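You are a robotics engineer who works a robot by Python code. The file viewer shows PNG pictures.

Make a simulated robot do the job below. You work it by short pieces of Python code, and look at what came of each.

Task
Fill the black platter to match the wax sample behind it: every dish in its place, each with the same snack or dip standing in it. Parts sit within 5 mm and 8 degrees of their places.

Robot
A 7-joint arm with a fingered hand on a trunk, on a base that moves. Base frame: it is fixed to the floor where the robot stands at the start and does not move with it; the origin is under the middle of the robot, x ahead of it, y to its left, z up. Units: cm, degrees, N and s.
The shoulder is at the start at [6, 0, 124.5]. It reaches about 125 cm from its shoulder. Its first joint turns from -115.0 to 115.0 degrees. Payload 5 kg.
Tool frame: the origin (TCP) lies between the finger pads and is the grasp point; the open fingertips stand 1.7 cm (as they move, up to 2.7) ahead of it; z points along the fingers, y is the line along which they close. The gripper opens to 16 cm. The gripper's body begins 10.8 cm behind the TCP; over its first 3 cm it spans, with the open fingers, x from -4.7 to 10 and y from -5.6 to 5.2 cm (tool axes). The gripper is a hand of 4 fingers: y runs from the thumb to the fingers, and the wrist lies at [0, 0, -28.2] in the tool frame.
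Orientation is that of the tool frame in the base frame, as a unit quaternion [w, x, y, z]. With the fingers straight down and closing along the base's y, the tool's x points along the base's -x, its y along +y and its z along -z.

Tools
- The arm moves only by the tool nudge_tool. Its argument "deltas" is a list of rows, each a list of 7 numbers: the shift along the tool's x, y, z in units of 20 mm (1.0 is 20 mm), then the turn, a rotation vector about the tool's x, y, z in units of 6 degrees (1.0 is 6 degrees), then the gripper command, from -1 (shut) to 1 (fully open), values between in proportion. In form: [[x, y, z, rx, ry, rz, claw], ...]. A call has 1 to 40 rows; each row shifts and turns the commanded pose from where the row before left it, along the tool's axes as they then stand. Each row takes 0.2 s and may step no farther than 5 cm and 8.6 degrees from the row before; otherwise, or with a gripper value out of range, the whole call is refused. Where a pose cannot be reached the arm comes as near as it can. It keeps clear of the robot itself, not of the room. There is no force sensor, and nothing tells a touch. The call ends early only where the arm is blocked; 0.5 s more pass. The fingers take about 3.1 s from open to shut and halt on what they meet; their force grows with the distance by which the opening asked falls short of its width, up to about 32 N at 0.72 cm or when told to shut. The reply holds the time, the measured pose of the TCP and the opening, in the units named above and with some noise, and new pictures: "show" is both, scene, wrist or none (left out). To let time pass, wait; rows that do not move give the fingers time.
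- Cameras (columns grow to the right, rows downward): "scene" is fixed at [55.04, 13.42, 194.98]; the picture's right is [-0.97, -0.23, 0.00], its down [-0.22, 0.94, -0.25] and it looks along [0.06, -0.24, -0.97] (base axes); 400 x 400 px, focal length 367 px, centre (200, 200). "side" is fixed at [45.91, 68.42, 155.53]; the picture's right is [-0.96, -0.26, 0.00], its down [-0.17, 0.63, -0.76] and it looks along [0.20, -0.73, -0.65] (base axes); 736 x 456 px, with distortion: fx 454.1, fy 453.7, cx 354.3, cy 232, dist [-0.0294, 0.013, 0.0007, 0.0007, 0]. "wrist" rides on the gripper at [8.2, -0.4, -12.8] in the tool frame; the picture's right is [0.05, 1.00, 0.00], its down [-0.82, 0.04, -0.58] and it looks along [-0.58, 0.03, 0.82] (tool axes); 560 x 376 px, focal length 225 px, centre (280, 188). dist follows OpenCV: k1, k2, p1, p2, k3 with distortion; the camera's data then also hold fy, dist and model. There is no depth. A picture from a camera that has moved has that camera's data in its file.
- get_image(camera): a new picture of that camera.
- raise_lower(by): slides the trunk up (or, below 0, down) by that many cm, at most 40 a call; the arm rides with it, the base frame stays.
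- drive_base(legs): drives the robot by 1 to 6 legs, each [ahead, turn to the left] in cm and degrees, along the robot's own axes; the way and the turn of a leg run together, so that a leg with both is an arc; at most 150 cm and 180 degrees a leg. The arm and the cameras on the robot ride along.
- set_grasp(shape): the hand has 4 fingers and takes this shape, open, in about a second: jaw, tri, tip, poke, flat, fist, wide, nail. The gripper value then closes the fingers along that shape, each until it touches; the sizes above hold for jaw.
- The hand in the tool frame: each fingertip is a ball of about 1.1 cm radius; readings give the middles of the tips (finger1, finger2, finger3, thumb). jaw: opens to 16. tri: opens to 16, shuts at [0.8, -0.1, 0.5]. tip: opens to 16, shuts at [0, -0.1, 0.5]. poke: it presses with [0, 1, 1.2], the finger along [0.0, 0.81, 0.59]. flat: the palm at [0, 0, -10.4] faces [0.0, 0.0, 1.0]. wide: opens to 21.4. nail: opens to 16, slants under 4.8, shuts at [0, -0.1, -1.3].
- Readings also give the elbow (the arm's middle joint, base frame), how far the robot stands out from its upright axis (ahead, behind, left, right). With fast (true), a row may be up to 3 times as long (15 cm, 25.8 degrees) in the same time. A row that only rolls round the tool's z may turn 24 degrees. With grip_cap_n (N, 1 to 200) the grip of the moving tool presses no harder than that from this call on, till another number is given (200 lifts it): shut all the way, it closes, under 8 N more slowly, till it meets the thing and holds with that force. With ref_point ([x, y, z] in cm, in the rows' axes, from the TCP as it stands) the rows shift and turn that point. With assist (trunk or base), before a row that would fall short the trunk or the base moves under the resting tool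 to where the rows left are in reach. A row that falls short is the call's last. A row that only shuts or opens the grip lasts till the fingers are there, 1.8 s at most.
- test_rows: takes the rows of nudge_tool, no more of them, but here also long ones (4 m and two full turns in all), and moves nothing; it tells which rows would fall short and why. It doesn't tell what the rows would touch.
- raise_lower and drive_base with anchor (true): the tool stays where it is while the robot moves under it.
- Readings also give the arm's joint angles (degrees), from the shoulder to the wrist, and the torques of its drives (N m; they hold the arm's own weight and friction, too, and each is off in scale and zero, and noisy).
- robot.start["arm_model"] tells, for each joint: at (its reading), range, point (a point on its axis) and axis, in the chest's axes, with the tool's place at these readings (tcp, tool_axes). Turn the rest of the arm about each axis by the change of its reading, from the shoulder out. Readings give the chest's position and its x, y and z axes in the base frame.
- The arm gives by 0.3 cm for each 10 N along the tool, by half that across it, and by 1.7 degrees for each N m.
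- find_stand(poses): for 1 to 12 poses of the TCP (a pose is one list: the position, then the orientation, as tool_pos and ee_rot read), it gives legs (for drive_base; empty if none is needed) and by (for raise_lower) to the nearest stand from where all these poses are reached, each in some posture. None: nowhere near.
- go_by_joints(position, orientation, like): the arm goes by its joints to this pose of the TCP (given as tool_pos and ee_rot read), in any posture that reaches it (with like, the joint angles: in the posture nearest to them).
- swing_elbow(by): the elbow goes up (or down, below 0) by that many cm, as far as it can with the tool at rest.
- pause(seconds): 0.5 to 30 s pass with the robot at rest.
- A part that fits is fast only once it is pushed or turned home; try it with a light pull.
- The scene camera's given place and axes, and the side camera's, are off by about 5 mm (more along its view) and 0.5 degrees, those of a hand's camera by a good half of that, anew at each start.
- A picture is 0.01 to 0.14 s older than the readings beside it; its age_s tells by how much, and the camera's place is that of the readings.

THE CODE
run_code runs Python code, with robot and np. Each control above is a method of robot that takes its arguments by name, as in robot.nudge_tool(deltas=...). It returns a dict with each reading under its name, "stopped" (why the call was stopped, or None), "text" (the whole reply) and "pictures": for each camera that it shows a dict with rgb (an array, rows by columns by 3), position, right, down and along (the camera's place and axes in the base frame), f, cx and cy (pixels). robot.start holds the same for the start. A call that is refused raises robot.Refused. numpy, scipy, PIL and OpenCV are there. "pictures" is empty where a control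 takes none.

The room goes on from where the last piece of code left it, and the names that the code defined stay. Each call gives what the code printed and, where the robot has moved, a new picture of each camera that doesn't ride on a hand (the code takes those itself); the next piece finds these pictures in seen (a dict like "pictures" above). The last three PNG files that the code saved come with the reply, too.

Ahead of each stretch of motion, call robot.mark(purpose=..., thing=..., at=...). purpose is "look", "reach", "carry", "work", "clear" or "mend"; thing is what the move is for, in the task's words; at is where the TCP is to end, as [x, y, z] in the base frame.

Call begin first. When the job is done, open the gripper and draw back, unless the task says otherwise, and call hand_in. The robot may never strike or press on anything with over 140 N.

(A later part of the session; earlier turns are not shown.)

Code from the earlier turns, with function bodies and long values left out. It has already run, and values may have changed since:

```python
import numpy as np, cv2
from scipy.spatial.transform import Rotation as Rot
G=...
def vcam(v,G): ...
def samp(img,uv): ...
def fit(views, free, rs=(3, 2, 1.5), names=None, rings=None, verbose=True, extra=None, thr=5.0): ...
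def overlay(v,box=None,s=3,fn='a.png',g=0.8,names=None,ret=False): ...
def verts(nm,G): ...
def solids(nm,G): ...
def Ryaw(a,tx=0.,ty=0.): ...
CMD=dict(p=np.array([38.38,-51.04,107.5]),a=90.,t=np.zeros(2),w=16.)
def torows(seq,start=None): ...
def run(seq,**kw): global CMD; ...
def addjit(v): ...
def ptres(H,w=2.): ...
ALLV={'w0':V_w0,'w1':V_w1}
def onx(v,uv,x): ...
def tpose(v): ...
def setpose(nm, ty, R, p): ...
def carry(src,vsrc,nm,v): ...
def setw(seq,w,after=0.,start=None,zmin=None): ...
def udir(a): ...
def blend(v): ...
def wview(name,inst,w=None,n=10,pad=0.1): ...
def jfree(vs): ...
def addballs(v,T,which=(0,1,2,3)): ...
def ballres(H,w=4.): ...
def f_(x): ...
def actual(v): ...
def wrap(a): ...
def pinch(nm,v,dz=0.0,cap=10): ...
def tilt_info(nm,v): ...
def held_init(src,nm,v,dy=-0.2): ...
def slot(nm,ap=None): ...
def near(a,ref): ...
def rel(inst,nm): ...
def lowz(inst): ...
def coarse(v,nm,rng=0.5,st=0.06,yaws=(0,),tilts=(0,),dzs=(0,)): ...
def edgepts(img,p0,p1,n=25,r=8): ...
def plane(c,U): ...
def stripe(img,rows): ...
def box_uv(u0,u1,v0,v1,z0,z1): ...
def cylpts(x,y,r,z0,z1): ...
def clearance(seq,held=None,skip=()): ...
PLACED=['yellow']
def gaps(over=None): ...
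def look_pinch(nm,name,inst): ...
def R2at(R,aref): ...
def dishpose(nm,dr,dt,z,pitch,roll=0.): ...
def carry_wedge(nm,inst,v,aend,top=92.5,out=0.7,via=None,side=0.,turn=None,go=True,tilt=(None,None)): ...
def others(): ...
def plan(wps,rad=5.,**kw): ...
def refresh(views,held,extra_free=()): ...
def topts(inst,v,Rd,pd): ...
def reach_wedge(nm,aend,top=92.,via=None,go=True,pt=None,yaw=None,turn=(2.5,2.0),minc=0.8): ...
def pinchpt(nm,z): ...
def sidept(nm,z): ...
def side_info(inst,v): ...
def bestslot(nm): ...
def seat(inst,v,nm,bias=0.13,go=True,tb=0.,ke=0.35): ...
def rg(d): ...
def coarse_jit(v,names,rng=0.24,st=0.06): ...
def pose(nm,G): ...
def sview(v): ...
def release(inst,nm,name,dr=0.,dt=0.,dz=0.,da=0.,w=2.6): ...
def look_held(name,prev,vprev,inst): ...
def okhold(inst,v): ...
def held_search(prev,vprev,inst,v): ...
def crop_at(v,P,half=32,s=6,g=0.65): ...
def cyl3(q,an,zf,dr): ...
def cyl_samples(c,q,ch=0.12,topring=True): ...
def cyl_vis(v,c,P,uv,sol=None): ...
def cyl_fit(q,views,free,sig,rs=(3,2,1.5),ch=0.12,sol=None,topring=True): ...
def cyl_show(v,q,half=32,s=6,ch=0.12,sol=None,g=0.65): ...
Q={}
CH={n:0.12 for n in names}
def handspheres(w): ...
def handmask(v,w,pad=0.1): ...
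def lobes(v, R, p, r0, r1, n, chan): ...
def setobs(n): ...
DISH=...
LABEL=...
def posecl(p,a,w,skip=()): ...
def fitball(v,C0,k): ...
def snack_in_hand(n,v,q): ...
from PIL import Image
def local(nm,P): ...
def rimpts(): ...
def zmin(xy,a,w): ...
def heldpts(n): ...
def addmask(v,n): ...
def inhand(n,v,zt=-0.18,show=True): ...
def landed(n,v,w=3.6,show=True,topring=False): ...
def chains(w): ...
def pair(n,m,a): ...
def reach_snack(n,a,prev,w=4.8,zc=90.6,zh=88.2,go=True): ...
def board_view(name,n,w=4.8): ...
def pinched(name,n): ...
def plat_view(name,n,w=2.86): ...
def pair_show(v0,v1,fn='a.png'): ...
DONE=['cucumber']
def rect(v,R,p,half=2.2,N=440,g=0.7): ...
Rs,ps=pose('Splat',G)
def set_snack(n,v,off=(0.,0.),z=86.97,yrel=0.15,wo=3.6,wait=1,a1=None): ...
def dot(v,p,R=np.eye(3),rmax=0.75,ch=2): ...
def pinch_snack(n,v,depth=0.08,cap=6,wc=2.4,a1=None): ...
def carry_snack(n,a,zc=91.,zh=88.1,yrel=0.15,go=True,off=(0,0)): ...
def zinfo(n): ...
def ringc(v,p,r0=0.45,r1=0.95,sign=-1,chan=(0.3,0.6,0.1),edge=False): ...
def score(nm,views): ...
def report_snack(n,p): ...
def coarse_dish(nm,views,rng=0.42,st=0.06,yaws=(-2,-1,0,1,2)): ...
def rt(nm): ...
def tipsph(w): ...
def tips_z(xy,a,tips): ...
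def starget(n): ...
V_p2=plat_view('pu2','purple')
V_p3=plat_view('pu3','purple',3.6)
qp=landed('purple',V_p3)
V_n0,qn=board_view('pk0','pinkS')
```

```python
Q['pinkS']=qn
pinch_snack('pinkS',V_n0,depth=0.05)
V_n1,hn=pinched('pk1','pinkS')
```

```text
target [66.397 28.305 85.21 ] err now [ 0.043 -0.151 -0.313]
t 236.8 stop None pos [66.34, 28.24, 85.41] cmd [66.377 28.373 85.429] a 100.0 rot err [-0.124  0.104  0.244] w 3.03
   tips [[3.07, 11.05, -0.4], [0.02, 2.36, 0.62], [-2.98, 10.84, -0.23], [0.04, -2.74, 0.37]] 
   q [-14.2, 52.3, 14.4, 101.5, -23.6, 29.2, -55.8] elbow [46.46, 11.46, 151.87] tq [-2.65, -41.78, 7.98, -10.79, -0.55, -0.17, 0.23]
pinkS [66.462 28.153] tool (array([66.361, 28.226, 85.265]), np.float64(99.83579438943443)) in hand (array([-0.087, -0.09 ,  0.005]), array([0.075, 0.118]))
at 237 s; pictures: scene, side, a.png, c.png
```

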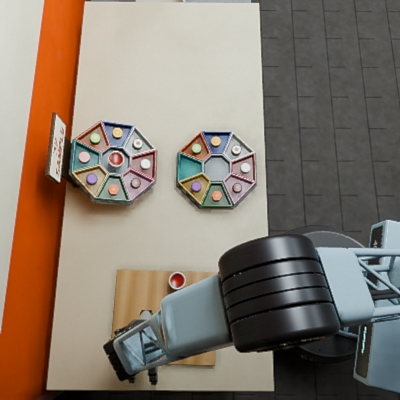

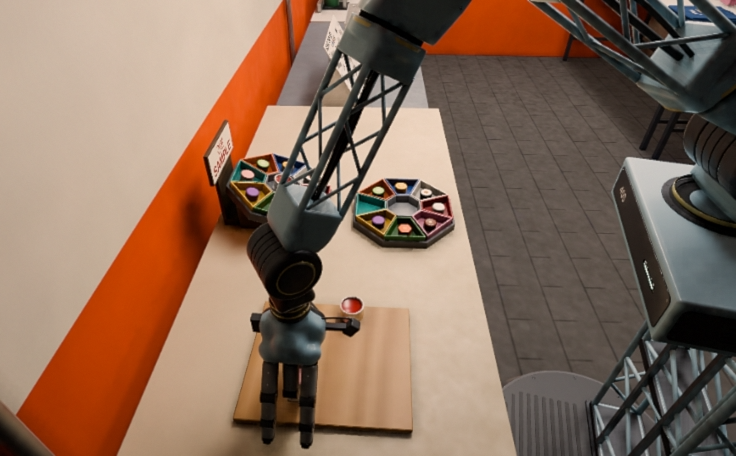

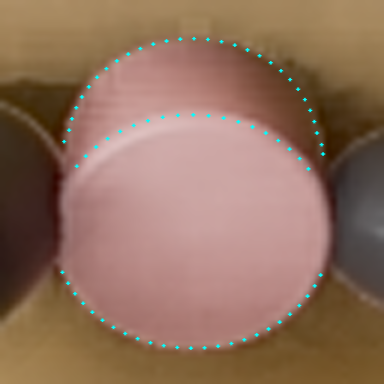

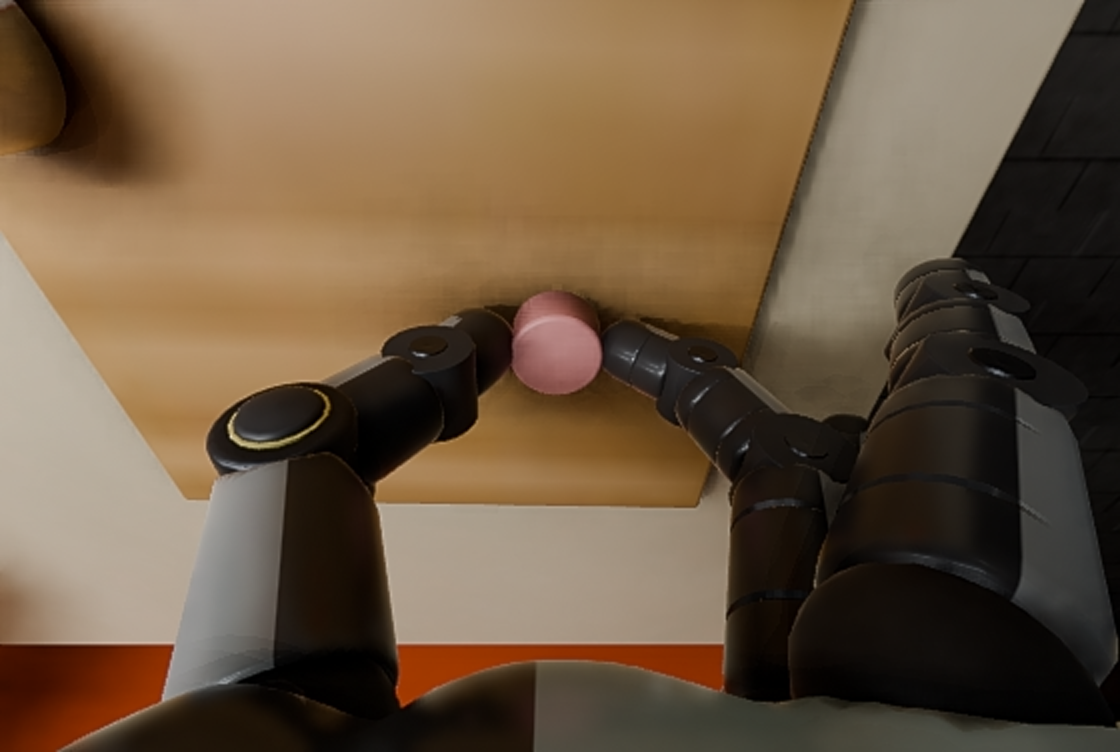

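```python
seq=carry_snack('pinkS',106.,zh=88.2,off=(-0.07,-0.09),yrel=0.12)
V_n2=plat_view('pk2','pinkS'); pair_show(V_n1,V_n2); refresh([V_p3,V_n2],[]); print(' '.join(rt(k) for k in PLACED)); RIM=rimpts(); zinfo('pinkS')
print(clearance([dict(CMD,p=CMD['p']-[0,0,1.05])],skip=('dishes',)))
```

```text
18 rows {'sample': 6.8, 'sign': 20.6, 'wall': 25.0, 'dip': 2.4, 'dishes': 0.9, 'cucumber': 1.9, 'whiteS': 11.9, 'choc': 8.6, 'sushi': 11.9, 'yellowS': 6.2, 'carrot': 2.5, 'purple': 1.3}
t 240.9 stop None pos [66.72, -23.12, 88.03] cmd [ 66.62  -23.103  88.2  ] a 106.0 rot err [0.082 0.243 0.258] w 2.95
   tips [[3.03, 9.6, 0.45], [0.02, 2.36, 0.62], [-2.97, 9.85, 0.4], [0.04, -2.74, 0.37]] 
   q [36.0, 49.5, 19.9, 104.8, -30.5, 31.2, -101.8] elbow [39.62, -22.85, 153.93] tq [-3.01, -41.05, 8.04, -10.48, -0.47, 0.02, 0.33]
pk2 1371 med|e| 0.16; 
jit [ 0.035  0.052 -0.01   0.022 -0.028  0.05 ] tool (array([ 66.719, -23.096,  88.053]), np.float64(105.96182484480667))
pu3 1572 med|e| 0.13; pk2 1353 med|e| 0.15; 
shifts {'tealP': [-0.01, -0.04, -0.12]}
yel(-0.19,-0.15,-0.1) tea(-0.09,-0.16,-0.1) ora(+0.15,-0.13,+0.9) whi(+0.17,+0.09,+0.3) blu(+0.24,-0.11,+0.2) red(+0.05,+0.30,+0.4) pin(-0.16,+0.29,+1.4) gre(+0.16,-0.14,+0.3)
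tips [86.51 86.93  0.   86.77] opened [87.01 86.95]
{'sample': 7.3, 'sign': 27.6, 'wall': 36.1, 'dip': 19.2, 'cucumber': 1.5, 'whiteS': 10.9, 'choc': 8.6, 'sushi': 10.9, 'yellowS': 5.7, 'carrot': 2.4, 'purple': 0.5}
at 241 s; pictures: scene, side, c.png, a.png
```

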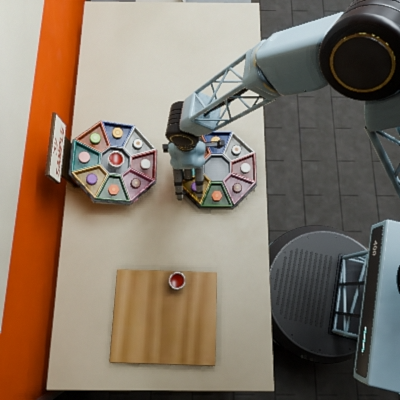

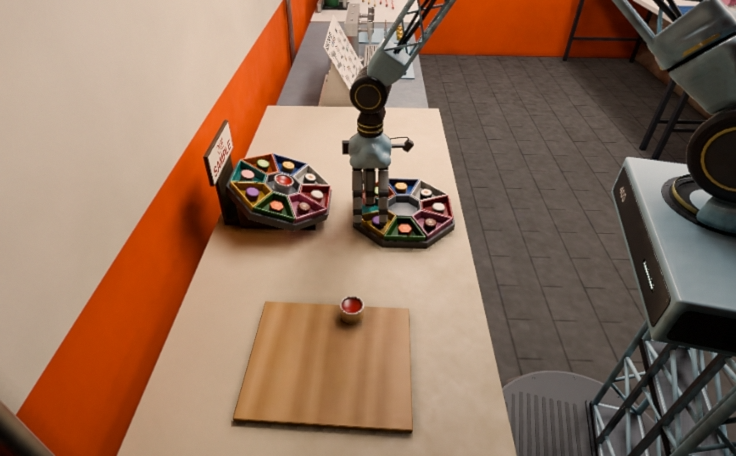

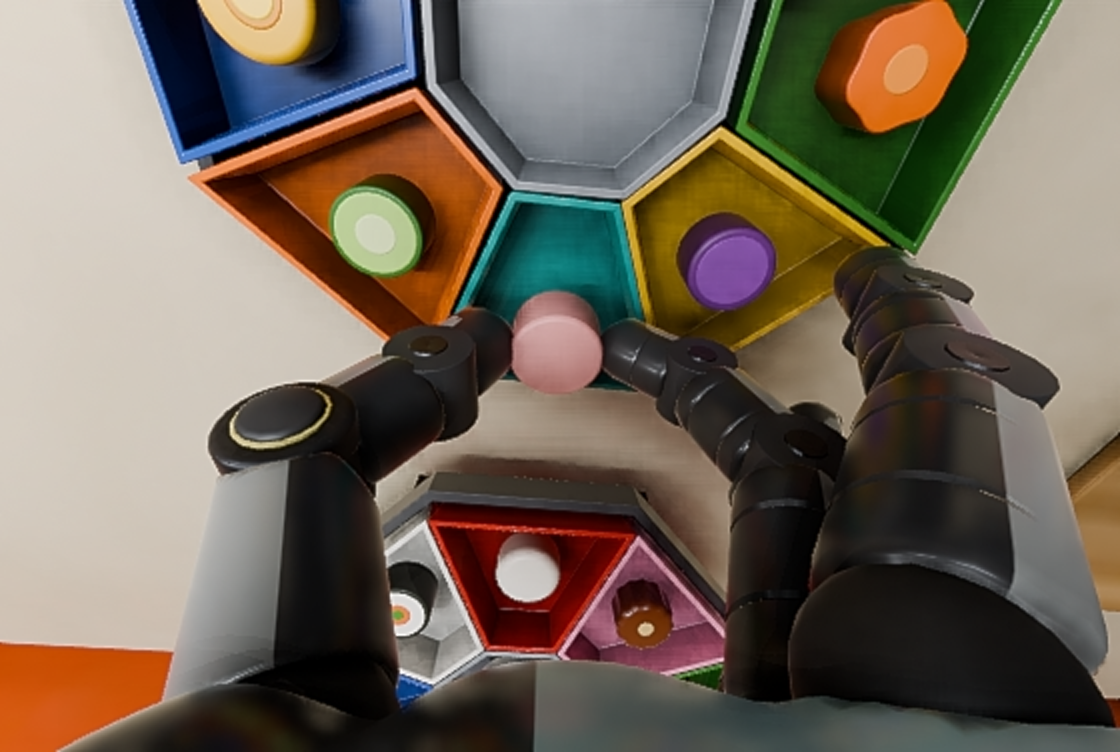

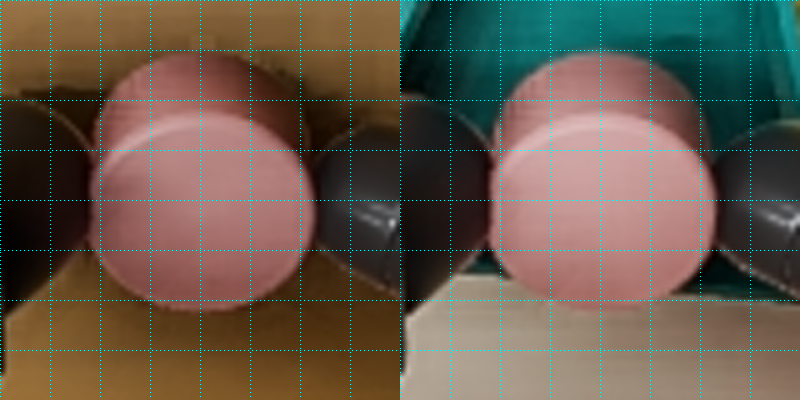

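```python
set_snack('pinkS',V_n2,off=(-0.07,-0.09),z=87.17,yrel=0.12,wo=3.6)
V_n3=plat_view('pk3','pinkS',3.6); refresh([V_n3],[]); print(' '.join(rt(k) for k in PLACED))
qq=landed('pinkS',V_n3); report_snack('pinkS',qq)
```

```text
target [ 66.615 -23.119  87.17 ] err [ 0.096 -0.011 -0.154]
t 242.5 stop None pos [66.52, -23.09, 87.0] cmd [ 66.576 -23.115  87.232] a 106.0 rot err [0.082 0.243 0.258] w 3.47
   tips [[3.03, 9.6, 0.45], [0.05, 2.7, 0.58], [-2.97, 9.85, 0.4], [-0.02, -2.83, 0.4]] 
   q [35.6, 50.3, 19.4, 104.7, -30.9, 30.3, -101.4] elbow [40.47, -22.41, 153.34] tq [-2.0, -39.72, 7.92, -8.41, -0.66, -0.07, 0.2]
pk3 1374 med|e| 0.17; 
jit [ 0.009  0.097  0.014  0.048 -0.023  0.015] tool (array([ 66.638, -23.067,  87.095]), np.float64(105.92202398248213))
pk3 1374 med|e| 0.14; 
shifts {'ctrP': [-0.06, -0.01, -0.05], 'yellowP': [-0.05, -0.01, 0.11], 'tealP': [-0.06, -0.08, 0.06], 'orangeP': [-0.06, -0.01, -0.03], 'blueP': [-0.07, 0.01, -0.18], 'greenP': [-0.05, -0.01, -0.02]}
yel(-0.23,-0.11,-0.0) tea(-0.17,-0.22,-0.0) ora(+0.11,-0.16,+0.9) whi(+0.17,+0.09,+0.3) blu(+0.21,-0.17,-0.0) red(+0.05,+0.30,+0.4) pin(-0.16,+0.29,+1.4) gre(+0.16,-0.09,+0.2)
pinkS landed [ 66.696 -23.206] vs target [-0.014  0.139] in tool axes rel. TCP [-0.068 -0.151]
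   radial 8.92 tangential 0.03
pinkS     [ 66.7  -23.21] platter dr,dt [-0.08  0.03] |0.08|  dish dr,dt [0.04 0.25] |0.25|
at 243 s; pictures: scene, side, c.png, a.png
```

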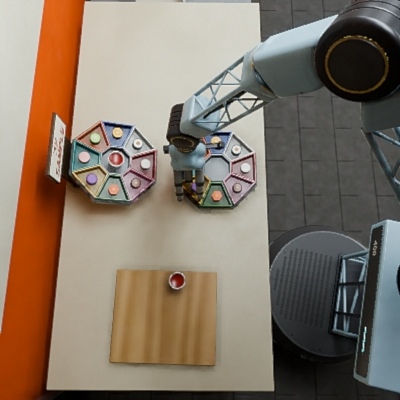

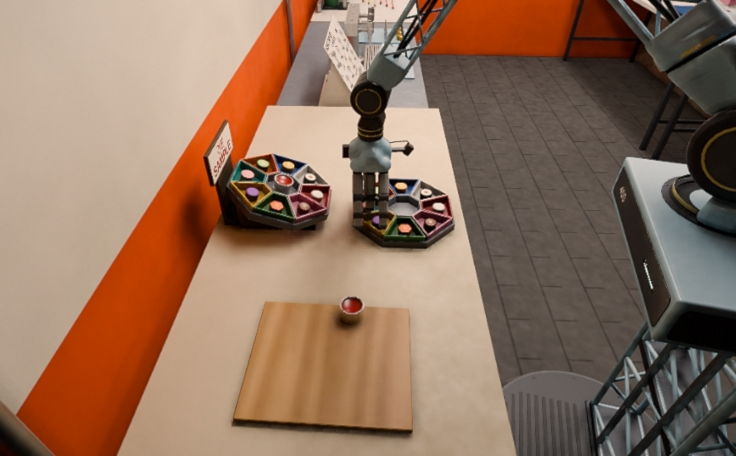

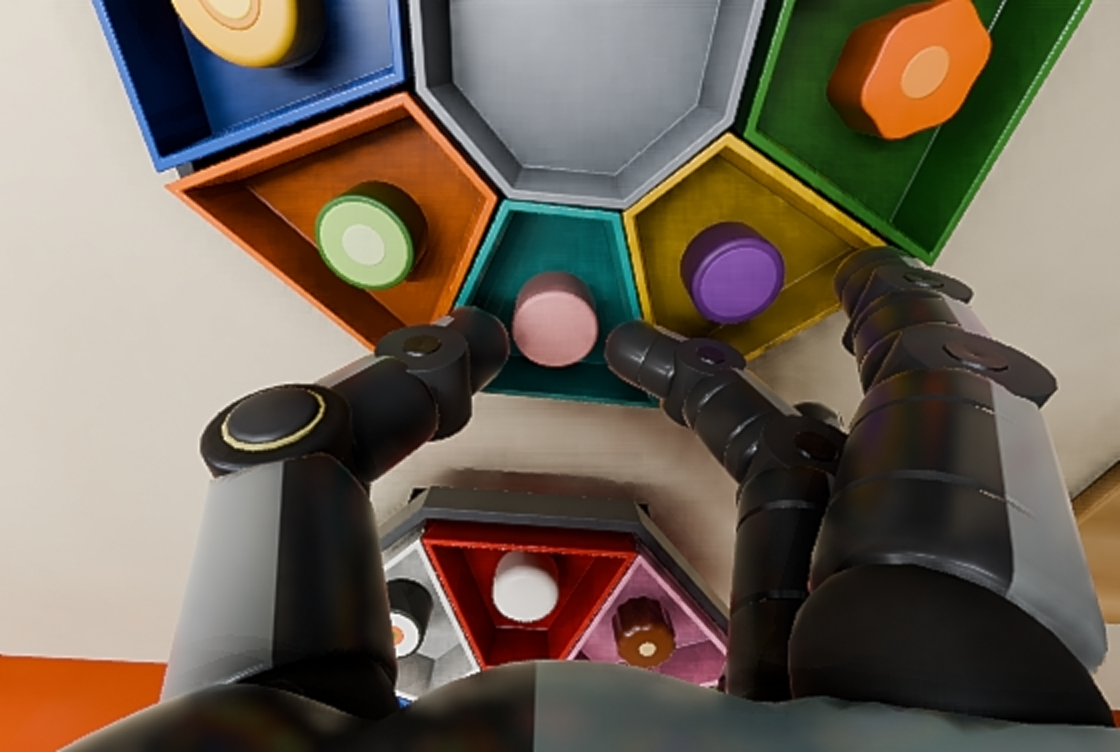

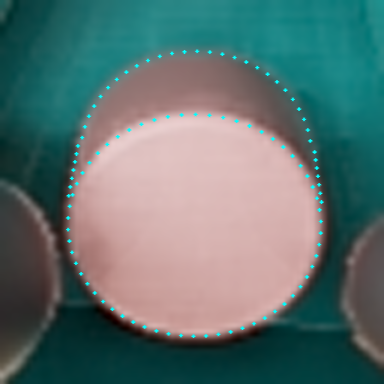

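```python
Q['pinkS']=qq; Q['pinkS'][0]+=0.05; setobs('pinkS'); DONE.append('pinkS')
for k in ['ctrP','yellowP','tealP','orangeP','blueP','greenP']: G[k][0]+=0.055
fit([V_n3],jfree([V_n3]),names=others()); print(' '.join(rt(k) for k in PLACED))
SN=['Splat','Sctr']+['S'+k for k in PLACED]
import copy
def sample_view(name):
    v0=ALLV[name]; v=dict(v0); v['name']='S_'+name; v['inst']=SN; v['jit']='j_S'+name; G[v['jit']]=G[v0['jit']].copy()
    if v0.get('mask') is None: v['mask']=handmask(v,v0['cmd']['w'],pad=0.1)
    fit([v],[(v['jit'],[0,1,2],0.15),(v['jit'],[3,4,5],0.1)],names=SN,rs=(2.,1.5,1.2)); return v
def spos(k,back,h):
    V=verts('S'+k,G); F=V[12:]; ex=(F[0]+F[1])/2-(F[2]+F[3])/2; ex/=np.linalg.norm(ex); return (F[0]+F[1])/2-ex*(back-0.574)+Rs[:,2]*h,ex
tilt=np.degrees(Rot.align_vectors([Rs[:,2]],[[0,0,1]])[0].as_rotvec())[:2]
ims=[]
for name,items in [('pk2',['whiteS','choc']),('pk3',['whiteS','choc']),('pu2',['whiteS','choc']),('c2',['whiteS','sushi']),('white_h',['carrot']),('orange_h',['choc'])]:
    v=sample_view(name); sol=sum([solids(k,G) for k in SN],[])
    for n in items:
        p,ex=spos(DISH[n],3.15,0); ey=np.cross(Rs[:,2],ex)
        if n=='choc':
            t_=p+Rs[:,2]*2.0; c=vcam(v,G)
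            for it in range(3):
                s=np.linspace(-.7,.7,57); X,Y=np.meshgrid(s,s); P=t_+np.stack([X,Y,0*X],-1).reshape(-1,3)@Rs.T; I=samp(c.img,c.proj(P)[:,None]).reshape(-1,3)[:,0]; k=np.hypot(X,Y).ravel()<.7; t_=P[(I>(I[k].min()+I[k].max())/2)&k].mean(0)
            d=t_-p; ims.append(rect(v,Rs,t_,N=200))
        else:
            q=np.r_[p,1.6,2.0,tilt]; best=None
            for dr in np.arange(-0.4,0.41,0.03):
              for dt in np.arange(-0.21,0.22,0.03):
                q[:3]=p+dr*ex+dt*ey; c=vcam(v,G); A,Z,Dr,Tn,P,uv,nn=cyl_samples(c,q,CH[n],False)
                if best is None: q0=np.r_[p,1.6,2.0,tilt]; A0=cyl_samples(c,q0,CH[n],False); ok=cyl_vis(v,c,A0[4],A0[5],sol); best=(-1,)
                U=c.proj(A0[4][ok]+dr*ex+dt*ey); nn=A0[6][ok]
                s=np.sqrt(np.linalg.norm(samp(c.img,(U+0.6*nn)[:,None])-samp(c.img,(U-0.6*nn)[:,None]),axis=-1)).mean()
                if s>best[0]: best=(s,dr,dt)
            d=best[1]*ex+best[2]*ey; q[:3]=p+d; ims.append(cv2.resize(cyl_show(v,q,half=24,ch=CH[n],sol=sol),(200,200)))
        print(name,n,'from outer edge %.2f tangential %.2f'%(3.15-d@ex,d@ey))
while len(ims)%5: ims.append(np.zeros_like(ims[0]))
Image.fromarray(np.vstack([np.hstack(ims[i:i+5]) for i in range(0,len(ims),5)])).save('a.png')
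v=sample_view('pk2'); overlay(v,box=(180,225,380,345),s=6,fn='b.png')
```

```text
pk3 1378 med|e| 0.14; 
yel(-0.20,-0.16,-0.0) tea(-0.11,-0.24,-0.0) ora(+0.16,-0.14,+0.9) whi(+0.17,+0.09,+0.3) blu(+0.22,-0.12,-0.0) red(+0.05,+0.30,+0.4) pin(-0.16,+0.29,+1.4) gre(+0.15,-0.15,+0.2)
S_pk2 523 med|e| 0.11; 
pk2 whiteS from outer edge 3.13 tangential 0.03
pk2 choc from outer edge 3.13 tangential -0.02
S_pk3 480 med|e| 0.11; 
pk3 whiteS from outer edge 3.13 tangential 0.03
pk3 choc from outer edge 3.13 tangential -0.02
S_pu2 374 med|e| 0.12; 
pu2 whiteS from outer edge 3.13 tangential 0.03
pu2 choc from outer edge 3.13 tangential -0.00
S_c2 372 med|e| 0.18; 
c2 whiteS from outer edge 3.13 tangential 0.03
c2 sushi from outer edge 3.10 tangential -0.03
S_white_h 356 med|e| 0.12; 
white_h carrot from outer edge 3.25 tangential 0.06
S_orange_h 228 med|e| 0.14; 
orange_h choc from outer edge 3.13 tangential 0.03
S_pk2 523 med|e| 0.11;
at 243 s; pictures: a.png, b.png
```

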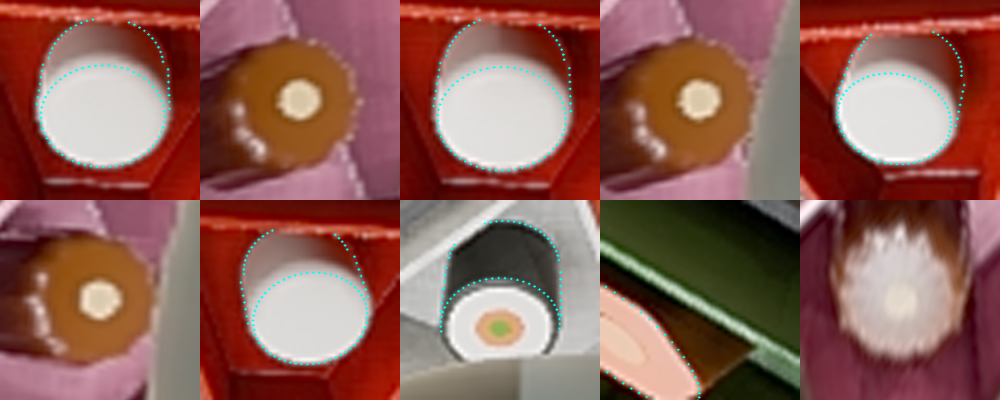

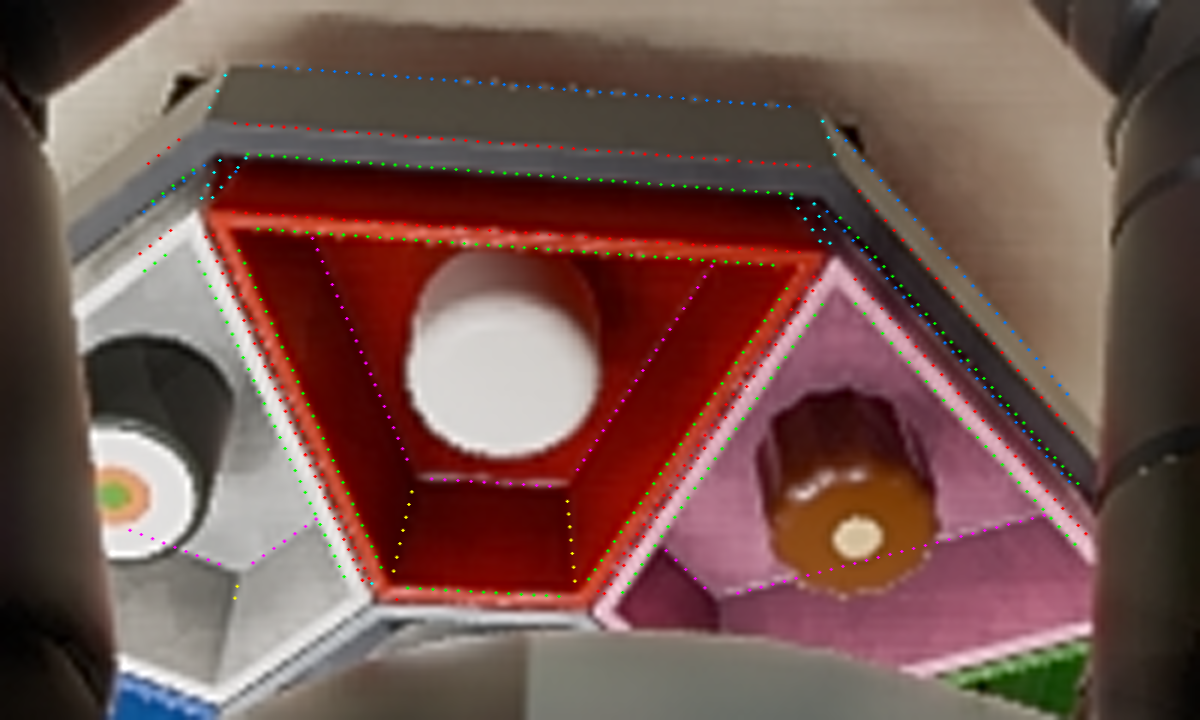

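```python
RIM=rimpts()
ys=np.array([60.22,-33.90,85.30]); A_=slot('blue')[1]; drag=0.15*udir(A_)-0.32*udir(A_+90); du=drag/np.linalg.norm(drag)
TH=np.array([0,-2.9,0.40]); am=106.; tm=(-7.,0.)
def tcp_for(c): return c+[0,0,1.3]-Ryaw(am,*tm)@TH
cpt=ys-0.65*du; ph=tcp_for(cpt+[0,0,0.6]); print(drag,cpt,ph)
p0=CMD['p']
seq=plan([np.r_[p0[:2],89.2],np.r_[ph[:2],89.2],ph],a=am,t=tm,rad=[(1.5,3.),(3.,1.0)],turn=(2.,1.5),slow0=(0.6,0.9),slow=(0.6,0.7),vmax=3.)
print(len(seq),clearance(seq)); tr=robot.test_rows(deltas=torows(seq)); print(tr['text'])
robot.mark(purpose='mend',thing='yellow snack',at=[float(x) for x in tcp_for(cpt)]); run(seq)
def mend_view(name):
    v=wview(name,others(),3.6); c=vcam(v,G); m=v['mask'].astype(np.uint8)
    for k in DONE: q=Q[k]; cv2.fillConvexPoly(m,cv2.convexHull(np.clip(c.proj(cylpts(q[0],q[1],q[3]+0.2,q[2],q[2]+q[4]+0.1)),-2000,2000).astype(np.int32)),1)
    v['mask']=m>0; coarse_jit(v,others()); fit([v],jfree([v]),names=others()); Rt,pt=tpose(v); print('jit',G[v['jit']],'tool',pt,'thumb bottom',pt+Rt@TH-[0,0,1.3])
    Image.fromarray(cv2.resize(np.clip(v['cam'].img,0,255).astype(np.uint8),None,fx=2,fy=2,interpolation=cv2.INTER_CUBIC)).save('c.png'); return v
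V_m0=mend_view('m0')
def ysnack(v,q0):
    m=v['mask']; v['mask']=handmask(v,3.6,pad=0.05); sol=sum([solids(k,G) for k in others()],[])
    q=cyl_fit(np.array(q0,float),[v],[0,1],[0.4,0.4],rs=(3,2,1.5),ch=0.25,sol=sol,topring=False); Image.fromarray(cyl_show(v,q,ch=0.25,sol=sol)).save('a.png'); v['mask']=m; report_snack('yellowS',q); return q
qy=ysnack(V_m0,[60.22,-33.9,83.3,1.6,2,0,0])
```

```text
[-0.279 -0.216  0.   ] [ 60.734 -33.502  85.3  ] [ 59.954 -30.782  87.95 ]
7 {'sample': 7.4, 'sign': 27.6, 'wall': 36.1, 'dip': 19.2, 'dishes': 0.5, 'cucumber': 1.3, 'whiteS': 4.1, 'choc': 2.2, 'sushi': 4.8, 'yellowS': 0.6, 'carrot': 2.1, 'purple': 0.7, 'pinkS': 0.6}
every row is in reach
fingertips at the last pose, as now bent (base frame): [[54.5, -22.4, 88.7], [59.2, -28.2, 87.6], [60.2, -20.6, 88.7], [60.8, -33.6, 87.2]]
t 244.3 stop None pos [60.0, -30.94, 88.07] cmd [ 59.954 -30.782  87.95 ] a 106.0 rot err [-0.155 -0.2    0.085] w 3.66
   tips [[2.96, 12.42, -1.41], [-0.02, 2.78, 0.57], [-3.08, 12.24, -1.25], [0.02, -2.94, 0.4]] 
   q [51.8, 51.2, 26.1, 105.1, -27.3, 35.3, -116.2] elbow [33.36, -31.43, 152.77] tq [-3.98, -39.42, 10.77, -8.22, -0.44, 0.06, 0.24]
m0 1627 med|e| 0.18; 
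jit [ 0.036  0.014  0.065 -0.074 -0.087 -0.012] tool [ 60.079 -30.898  87.893] thumb bottom [ 60.861 -33.616  85.838]
yellowS   [ 60.18 -33.98] platter dr,dt [0.06 0.2 ] |0.21|  dish dr,dt [-0.21  0.32] |0.38|
at 244 s; pictures: scene, side, c.png, a.png
```

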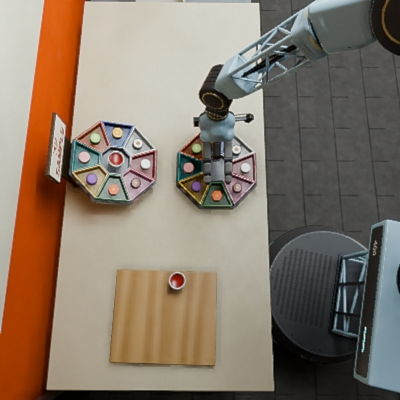

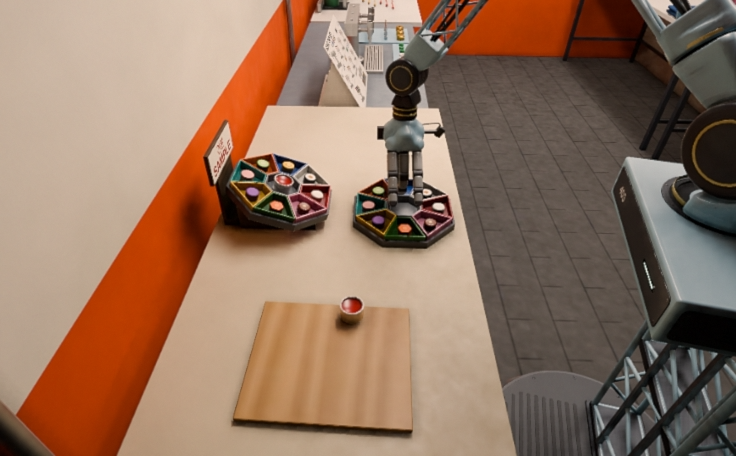

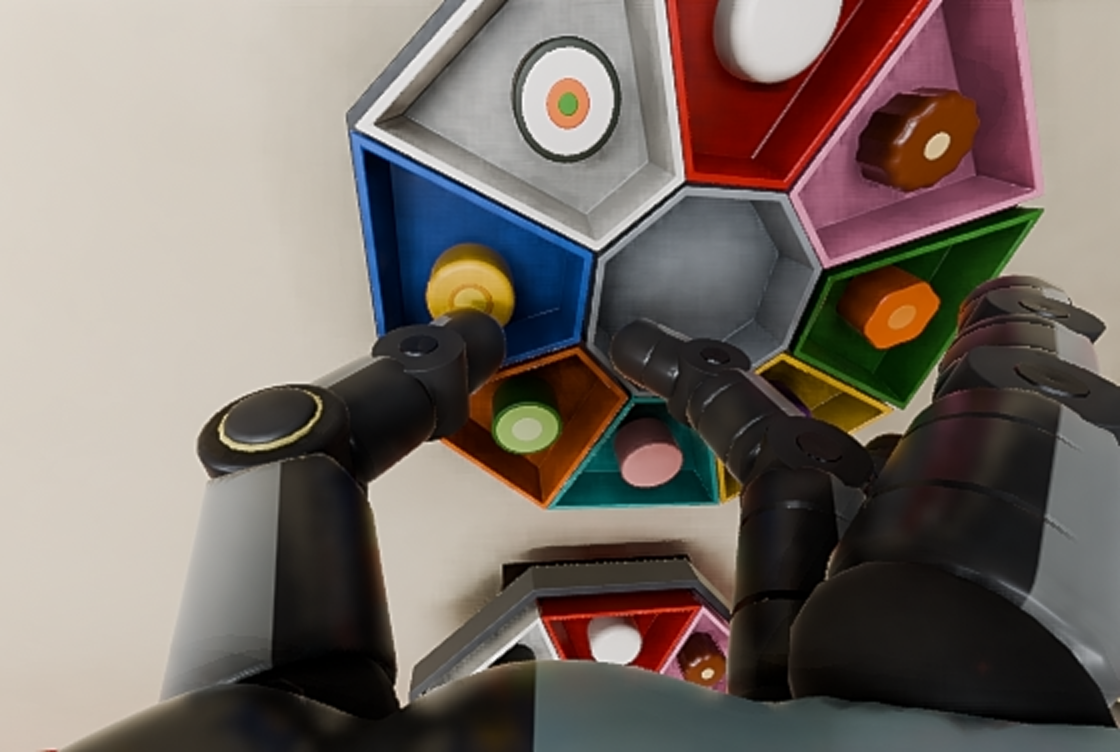

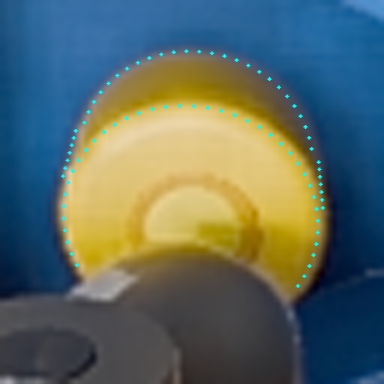

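```python
refresh([V_m0],[]); print(' '.join(rt(k) for k in PLACED))
report_snack('sushi',ringc(V_m0,[53.15,-32.65,85.38],0.4,0.95,sign=1,chan=(0,0,1),edge=True)[0]); report_snack('choc',ringc(V_m0,[50.34,-20.25,85.32],0.25,0.7,sign=-1,chan=(0,0,1),edge=True)[0])
report_snack('pinkS',cyl_fit(Q['pinkS'],[dict(V_m0,mask=handmask(V_m0,3.6,0.05))],[0,1],[0.4,0.4],ch=0.12,sol=sum([solids(k,G) for k in others()],[]),topring=False))
drag=0.13*udir(A_)-0.30*udir(A_+90)
p1=CMD['p']+[-0.06,0.06,-0.68]
seq=plan([p1],vmax=0.45); s2=plan([p1+drag],vmax=0.18,start=seq[-1]); seq=seq+s2; print(len(seq))
run(seq)
V_m1=mend_view('m1'); refresh([V_m1],[]); print(' '.join(rt(k) for k in PLACED)); qy1=ysnack(V_m1,qy+np.r_[drag[:2]*0.7,0,0,0,0,0])
```

```text
m0 1619 med|e| 0.14; 
shifts {'ctrP': [-0.0, 0.02, -0.01], 'yellowP': [0.03, 0.04, -0.17], 'tealP': [0.03, 0.06, -0.13], 'orangeP': [0.03, 0.03, -0.05], 'whiteP': [-0.01, 0.03, -0.3], 'redP': [0.03, 0.02, 0.01], 'pinkP': [0.02, -0.01, 0.12], 'greenP': [-0.0, 0.04, 0.16]}
yel(-0.15,-0.16,-0.2) tea(-0.08,-0.19,-0.2) ora(+0.16,-0.09,+0.8) whi(+0.15,+0.06,+0.0) blu(+0.21,-0.11,+0.0) red(+0.02,+0.28,+0.4) pin(-0.19,+0.29,+1.5) gre(+0.19,-0.15,+0.4)
sushi     [ 53.18 -32.63] platter dr,dt [-0.13 -0.09] |0.16|  dish dr,dt [-0.34 -0.14] |0.37|
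choc      [ 50.35 -20.26] platter dr,dt [ 0.1  -0.07] |0.12|  dish dr,dt [ 0.23 -0.28] |0.36|
pinkS     [ 66.78 -23.17] platter dr,dt [0.01 0.04] |0.04|  dish dr,dt [0.04 0.22] |0.22|
4
t 245.6 stop None pos [59.88, -31.12, 87.52] cmd [ 59.63  -30.914  87.27 ] a 106.0 rot err [ 0.202 -0.259 -0.032] w 3.67
   tips [[3.02, 12.38, -1.58], [-0.02, 2.78, 0.57], [-3.08, 12.24, -1.25], [0.04, -2.93, 0.35]] 
   q [51.6, 51.4, 25.6, 105.5, -27.7, 34.5, -116.0] elbow [33.21, -31.32, 152.47] tq [-1.52, -35.45, 7.72, -6.78, -0.68, 0.28, 0.4]
m1 1630 med|e| 0.15; 
jit [ 0.036  0.055 -0.028  0.033 -0.008  0.019] tool [ 59.789 -30.999  87.445] thumb bottom [ 60.577 -33.721  85.408]
m1 1626 med|e| 0.14; 
shifts {'tealP': [-0.01, -0.02, -0.26], 'orangeP': [-0.02, -0.0, -0.01], 'blueP': [-0.02, 0.0, 0.02]}
yel(-0.15,-0.16,-0.2) tea(-0.09,-0.21,-0.4) ora(+0.14,-0.10,+0.8) whi(+0.15,+0.06,+0.0) blu(+0.20,-0.13,+0.0) red(+0.02,+0.28,+0.4) pin(-0.19,+0.29,+1.6) gre(+0.20,-0.15,+0.5)
yellowS   [ 60.04 -34.  ] platter dr,dt [0.04 0.06] |0.08|  dish dr,dt [-0.21  0.2 ] |0.29|
at 246 s; pictures: scene, side, c.png, a.png
```

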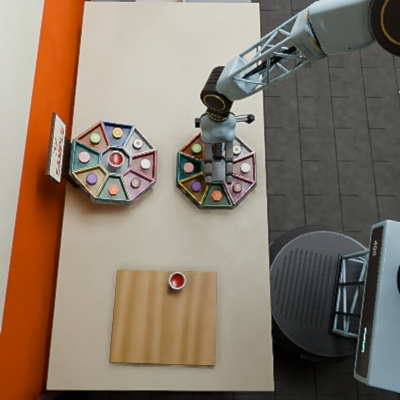

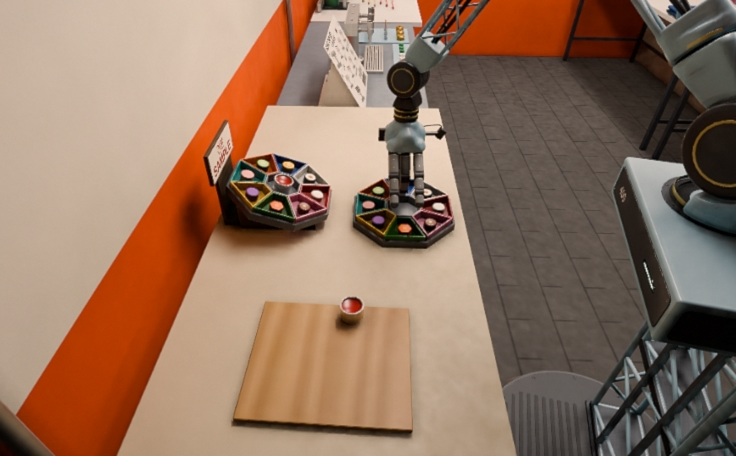

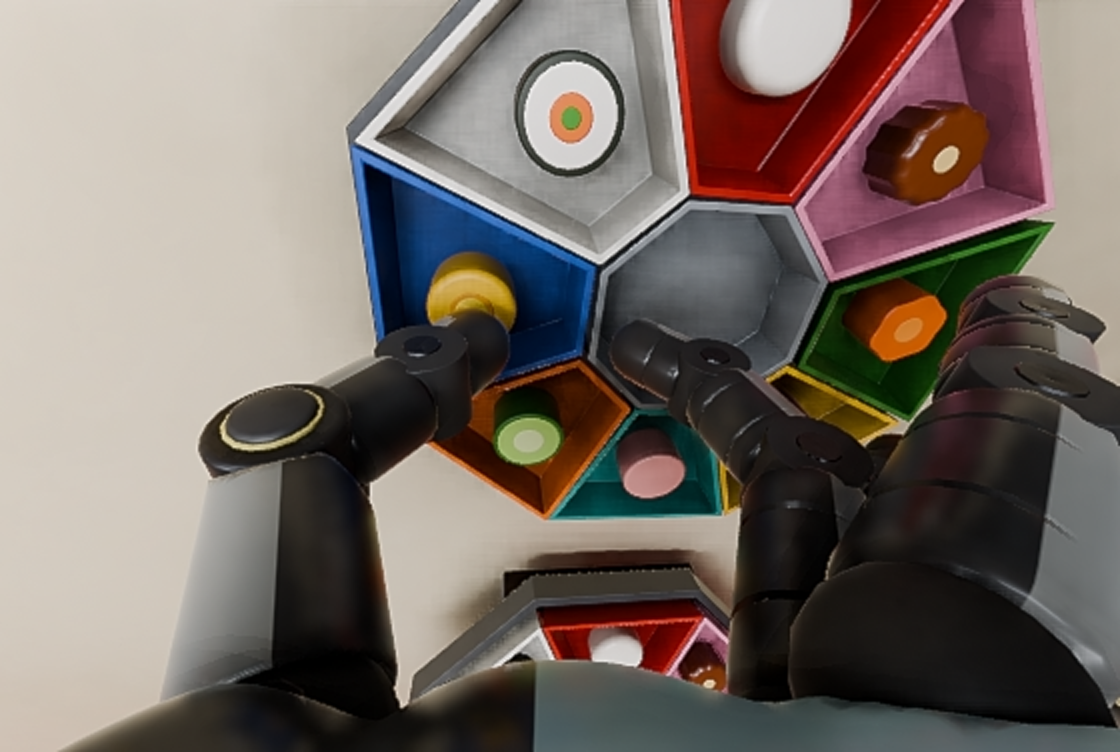

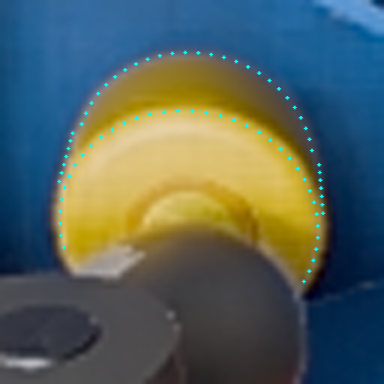

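```python
seq=plan([CMD['p']+[-0.10,-0.17,0.0]],vmax=0.14); print(len(seq)); run(seq)
V_m2=mend_view('m2'); refresh([V_m2],[]); print(' '.join(rt(k) for k in PLACED)); qy2=ysnack(V_m2,qy1+np.r_[-0.08,-0.12,0,0,0,0,0])
```

```text
2
t 246.3 stop None pos [59.69, -31.12, 87.53] cmd [ 59.53  -31.084  87.27 ] a 106.0 rot err [ 0.435 -0.228 -0.015] w 3.57
   tips [[3.02, 12.38, -1.58], [-0.02, 2.78, 0.57], [-3.08, 12.24, -1.25], [0.0, -3.04, 0.4]] 
   q [51.7, 51.3, 25.6, 105.6, -27.8, 34.4, -116.0] elbow [33.06, -31.1, 152.78] tq [-1.11, -34.36, 6.11, -6.33, -0.89, -0.03, 0.28]
m2 1628 med|e| 0.14; 
jit [ 0.03   0.013  0.012  0.03  -0.033  0.032] tool [ 59.65  -31.103  87.493] thumb bottom [ 60.437 -33.826  85.461]
m2 1611 med|e| 0.14; 
shifts {}
yel(-0.14,-0.16,-0.2) tea(-0.10,-0.21,-0.4) ora(+0.15,-0.10,+0.9) whi(+0.15,+0.05,-0.0) blu(+0.20,-0.13,+0.0) red(+0.02,+0.27,+0.4) pin(-0.18,+0.28,+1.5) gre(+0.21,-0.16,+0.5)
yellowS   [ 59.95 -34.16] platter dr,dt [ 0.19 -0.06] |0.19|  dish dr,dt [-0.07  0.08] |0.10|
at 246 s; pictures: scene, side, c.png, a.png
```

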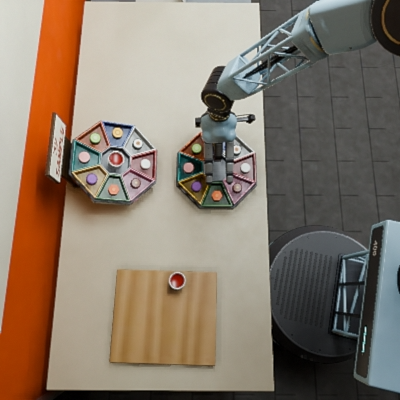

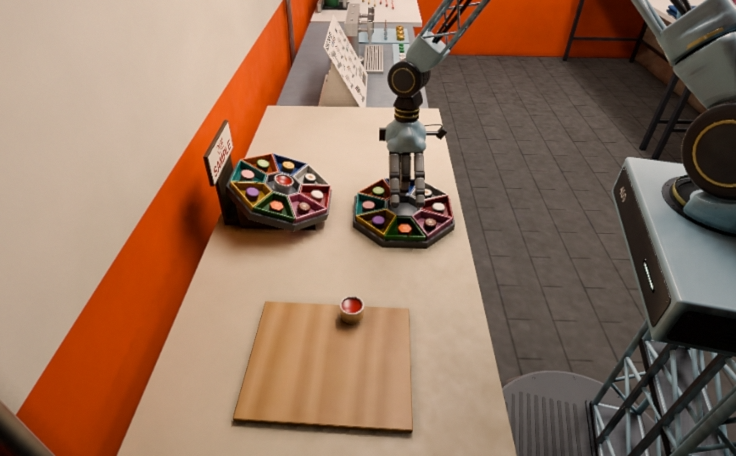

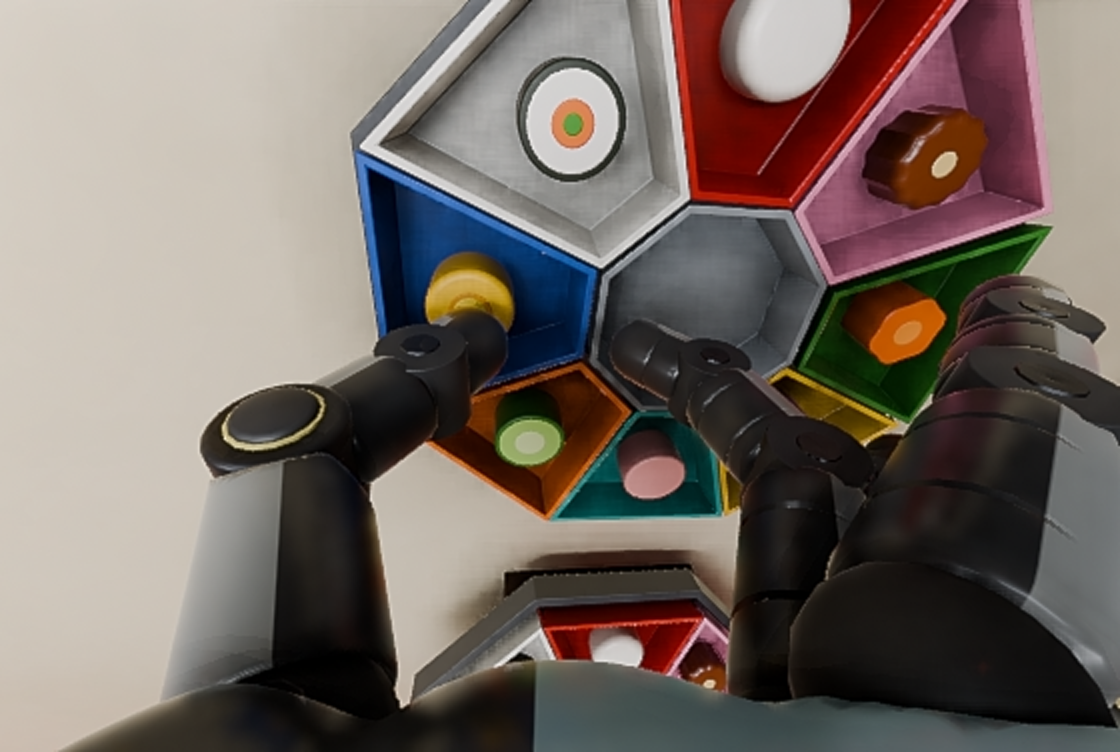

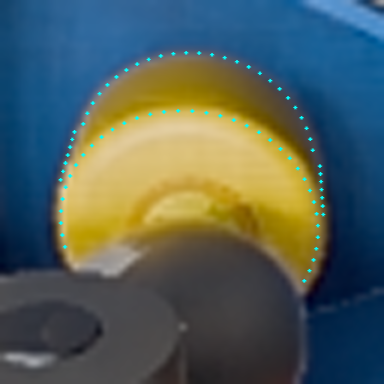

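```python
Q['yellowS']=qy2; setobs('yellowS'); RIM=rimpts()
ad=80.2; td=(-2.,0.); q=Q['dip']; p=np.r_[q[:2],89.7]+0.07*udir(ad); p0=CMD['p']
seq=plan([np.r_[p0[:2],91.6],np.r_[p[:2],91.6],p],a=ad,t=td,rad=[(2.6,7.),(7.,1.6)],turn=(2.5,3.),slow0=(0.6,0.6),slow=(0.8,1.0)); setw(seq,6.0,after=2.5)
print(len(seq),clearance(seq)); tr=robot.test_rows(deltas=torows(seq)); print(tr['text'][:60]); assert 'every row is in reach' in tr['text']
robot.mark(purpose='reach',thing=LABEL['dip'],at=[float(p[0]),float(p[1]),86.75]); run(seq)
V_d0,qn=board_view('d0','dip',6.0)
Image.fromarray(cyl_show(V_d0,qn,half=44,s=6,ch=0.12,sol=[])).save('a.png')
pr_=ringc(V_d0,np.r_[Q['dip'][:2],86.73],1.6,2.1,sign=1,chan=(0,0.5,0.5),edge=True); print(pr_,ringc(V_d0,np.r_[Q['dip'][:2],86.73],2.0,2.5,sign=-1,chan=(0,0,1),edge=True))
```

```text
15 {'sample': 13.0, 'sign': 25.5, 'wall': 32.3, 'dip': 1.1, 'dishes': 0.1, 'cucumber': 3.4, 'whiteS': 3.6, 'choc': 1.8, 'sushi': 4.3, 'yellowS': 0.2, 'carrot': 2.4, 'purple': 1.9, 'pinkS': 4.1}
every row is in reach
fingertips at the last pose, as now be
t 249.8 stop None pos [61.71, 11.57, 89.73] cmd [61.574 11.593 89.7  ] a 80.2 rot err [ 0.163  0.045 -0.158] w 6.06
   tips [[3.02, 12.38, -1.58], [0.04, 4.04, 0.56], [-3.08, 12.24, -1.25], [0.03, -4.19, 0.4]] 
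   q [-1.5, 41.6, 11.1, 118.0, -15.8, 21.0, -55.8] elbow [42.14, 1.91, 159.03] tq [-1.92, -35.71, 5.38, -9.45, -0.71, -0.38, 0.3]
dip was [61.562 11.524] now [61.513 11.529] tool (array([61.732, 11.496, 89.623]), np.float64(80.3841600501825))
(array([61.595, 11.442, 86.73 ]), np.float64(2.0596007866184736)) (array([61.565, 11.424, 86.73 ]), np.float64(2.3647819274329436))
at 250 s; pictures: scene, side, c.png, a.png
```

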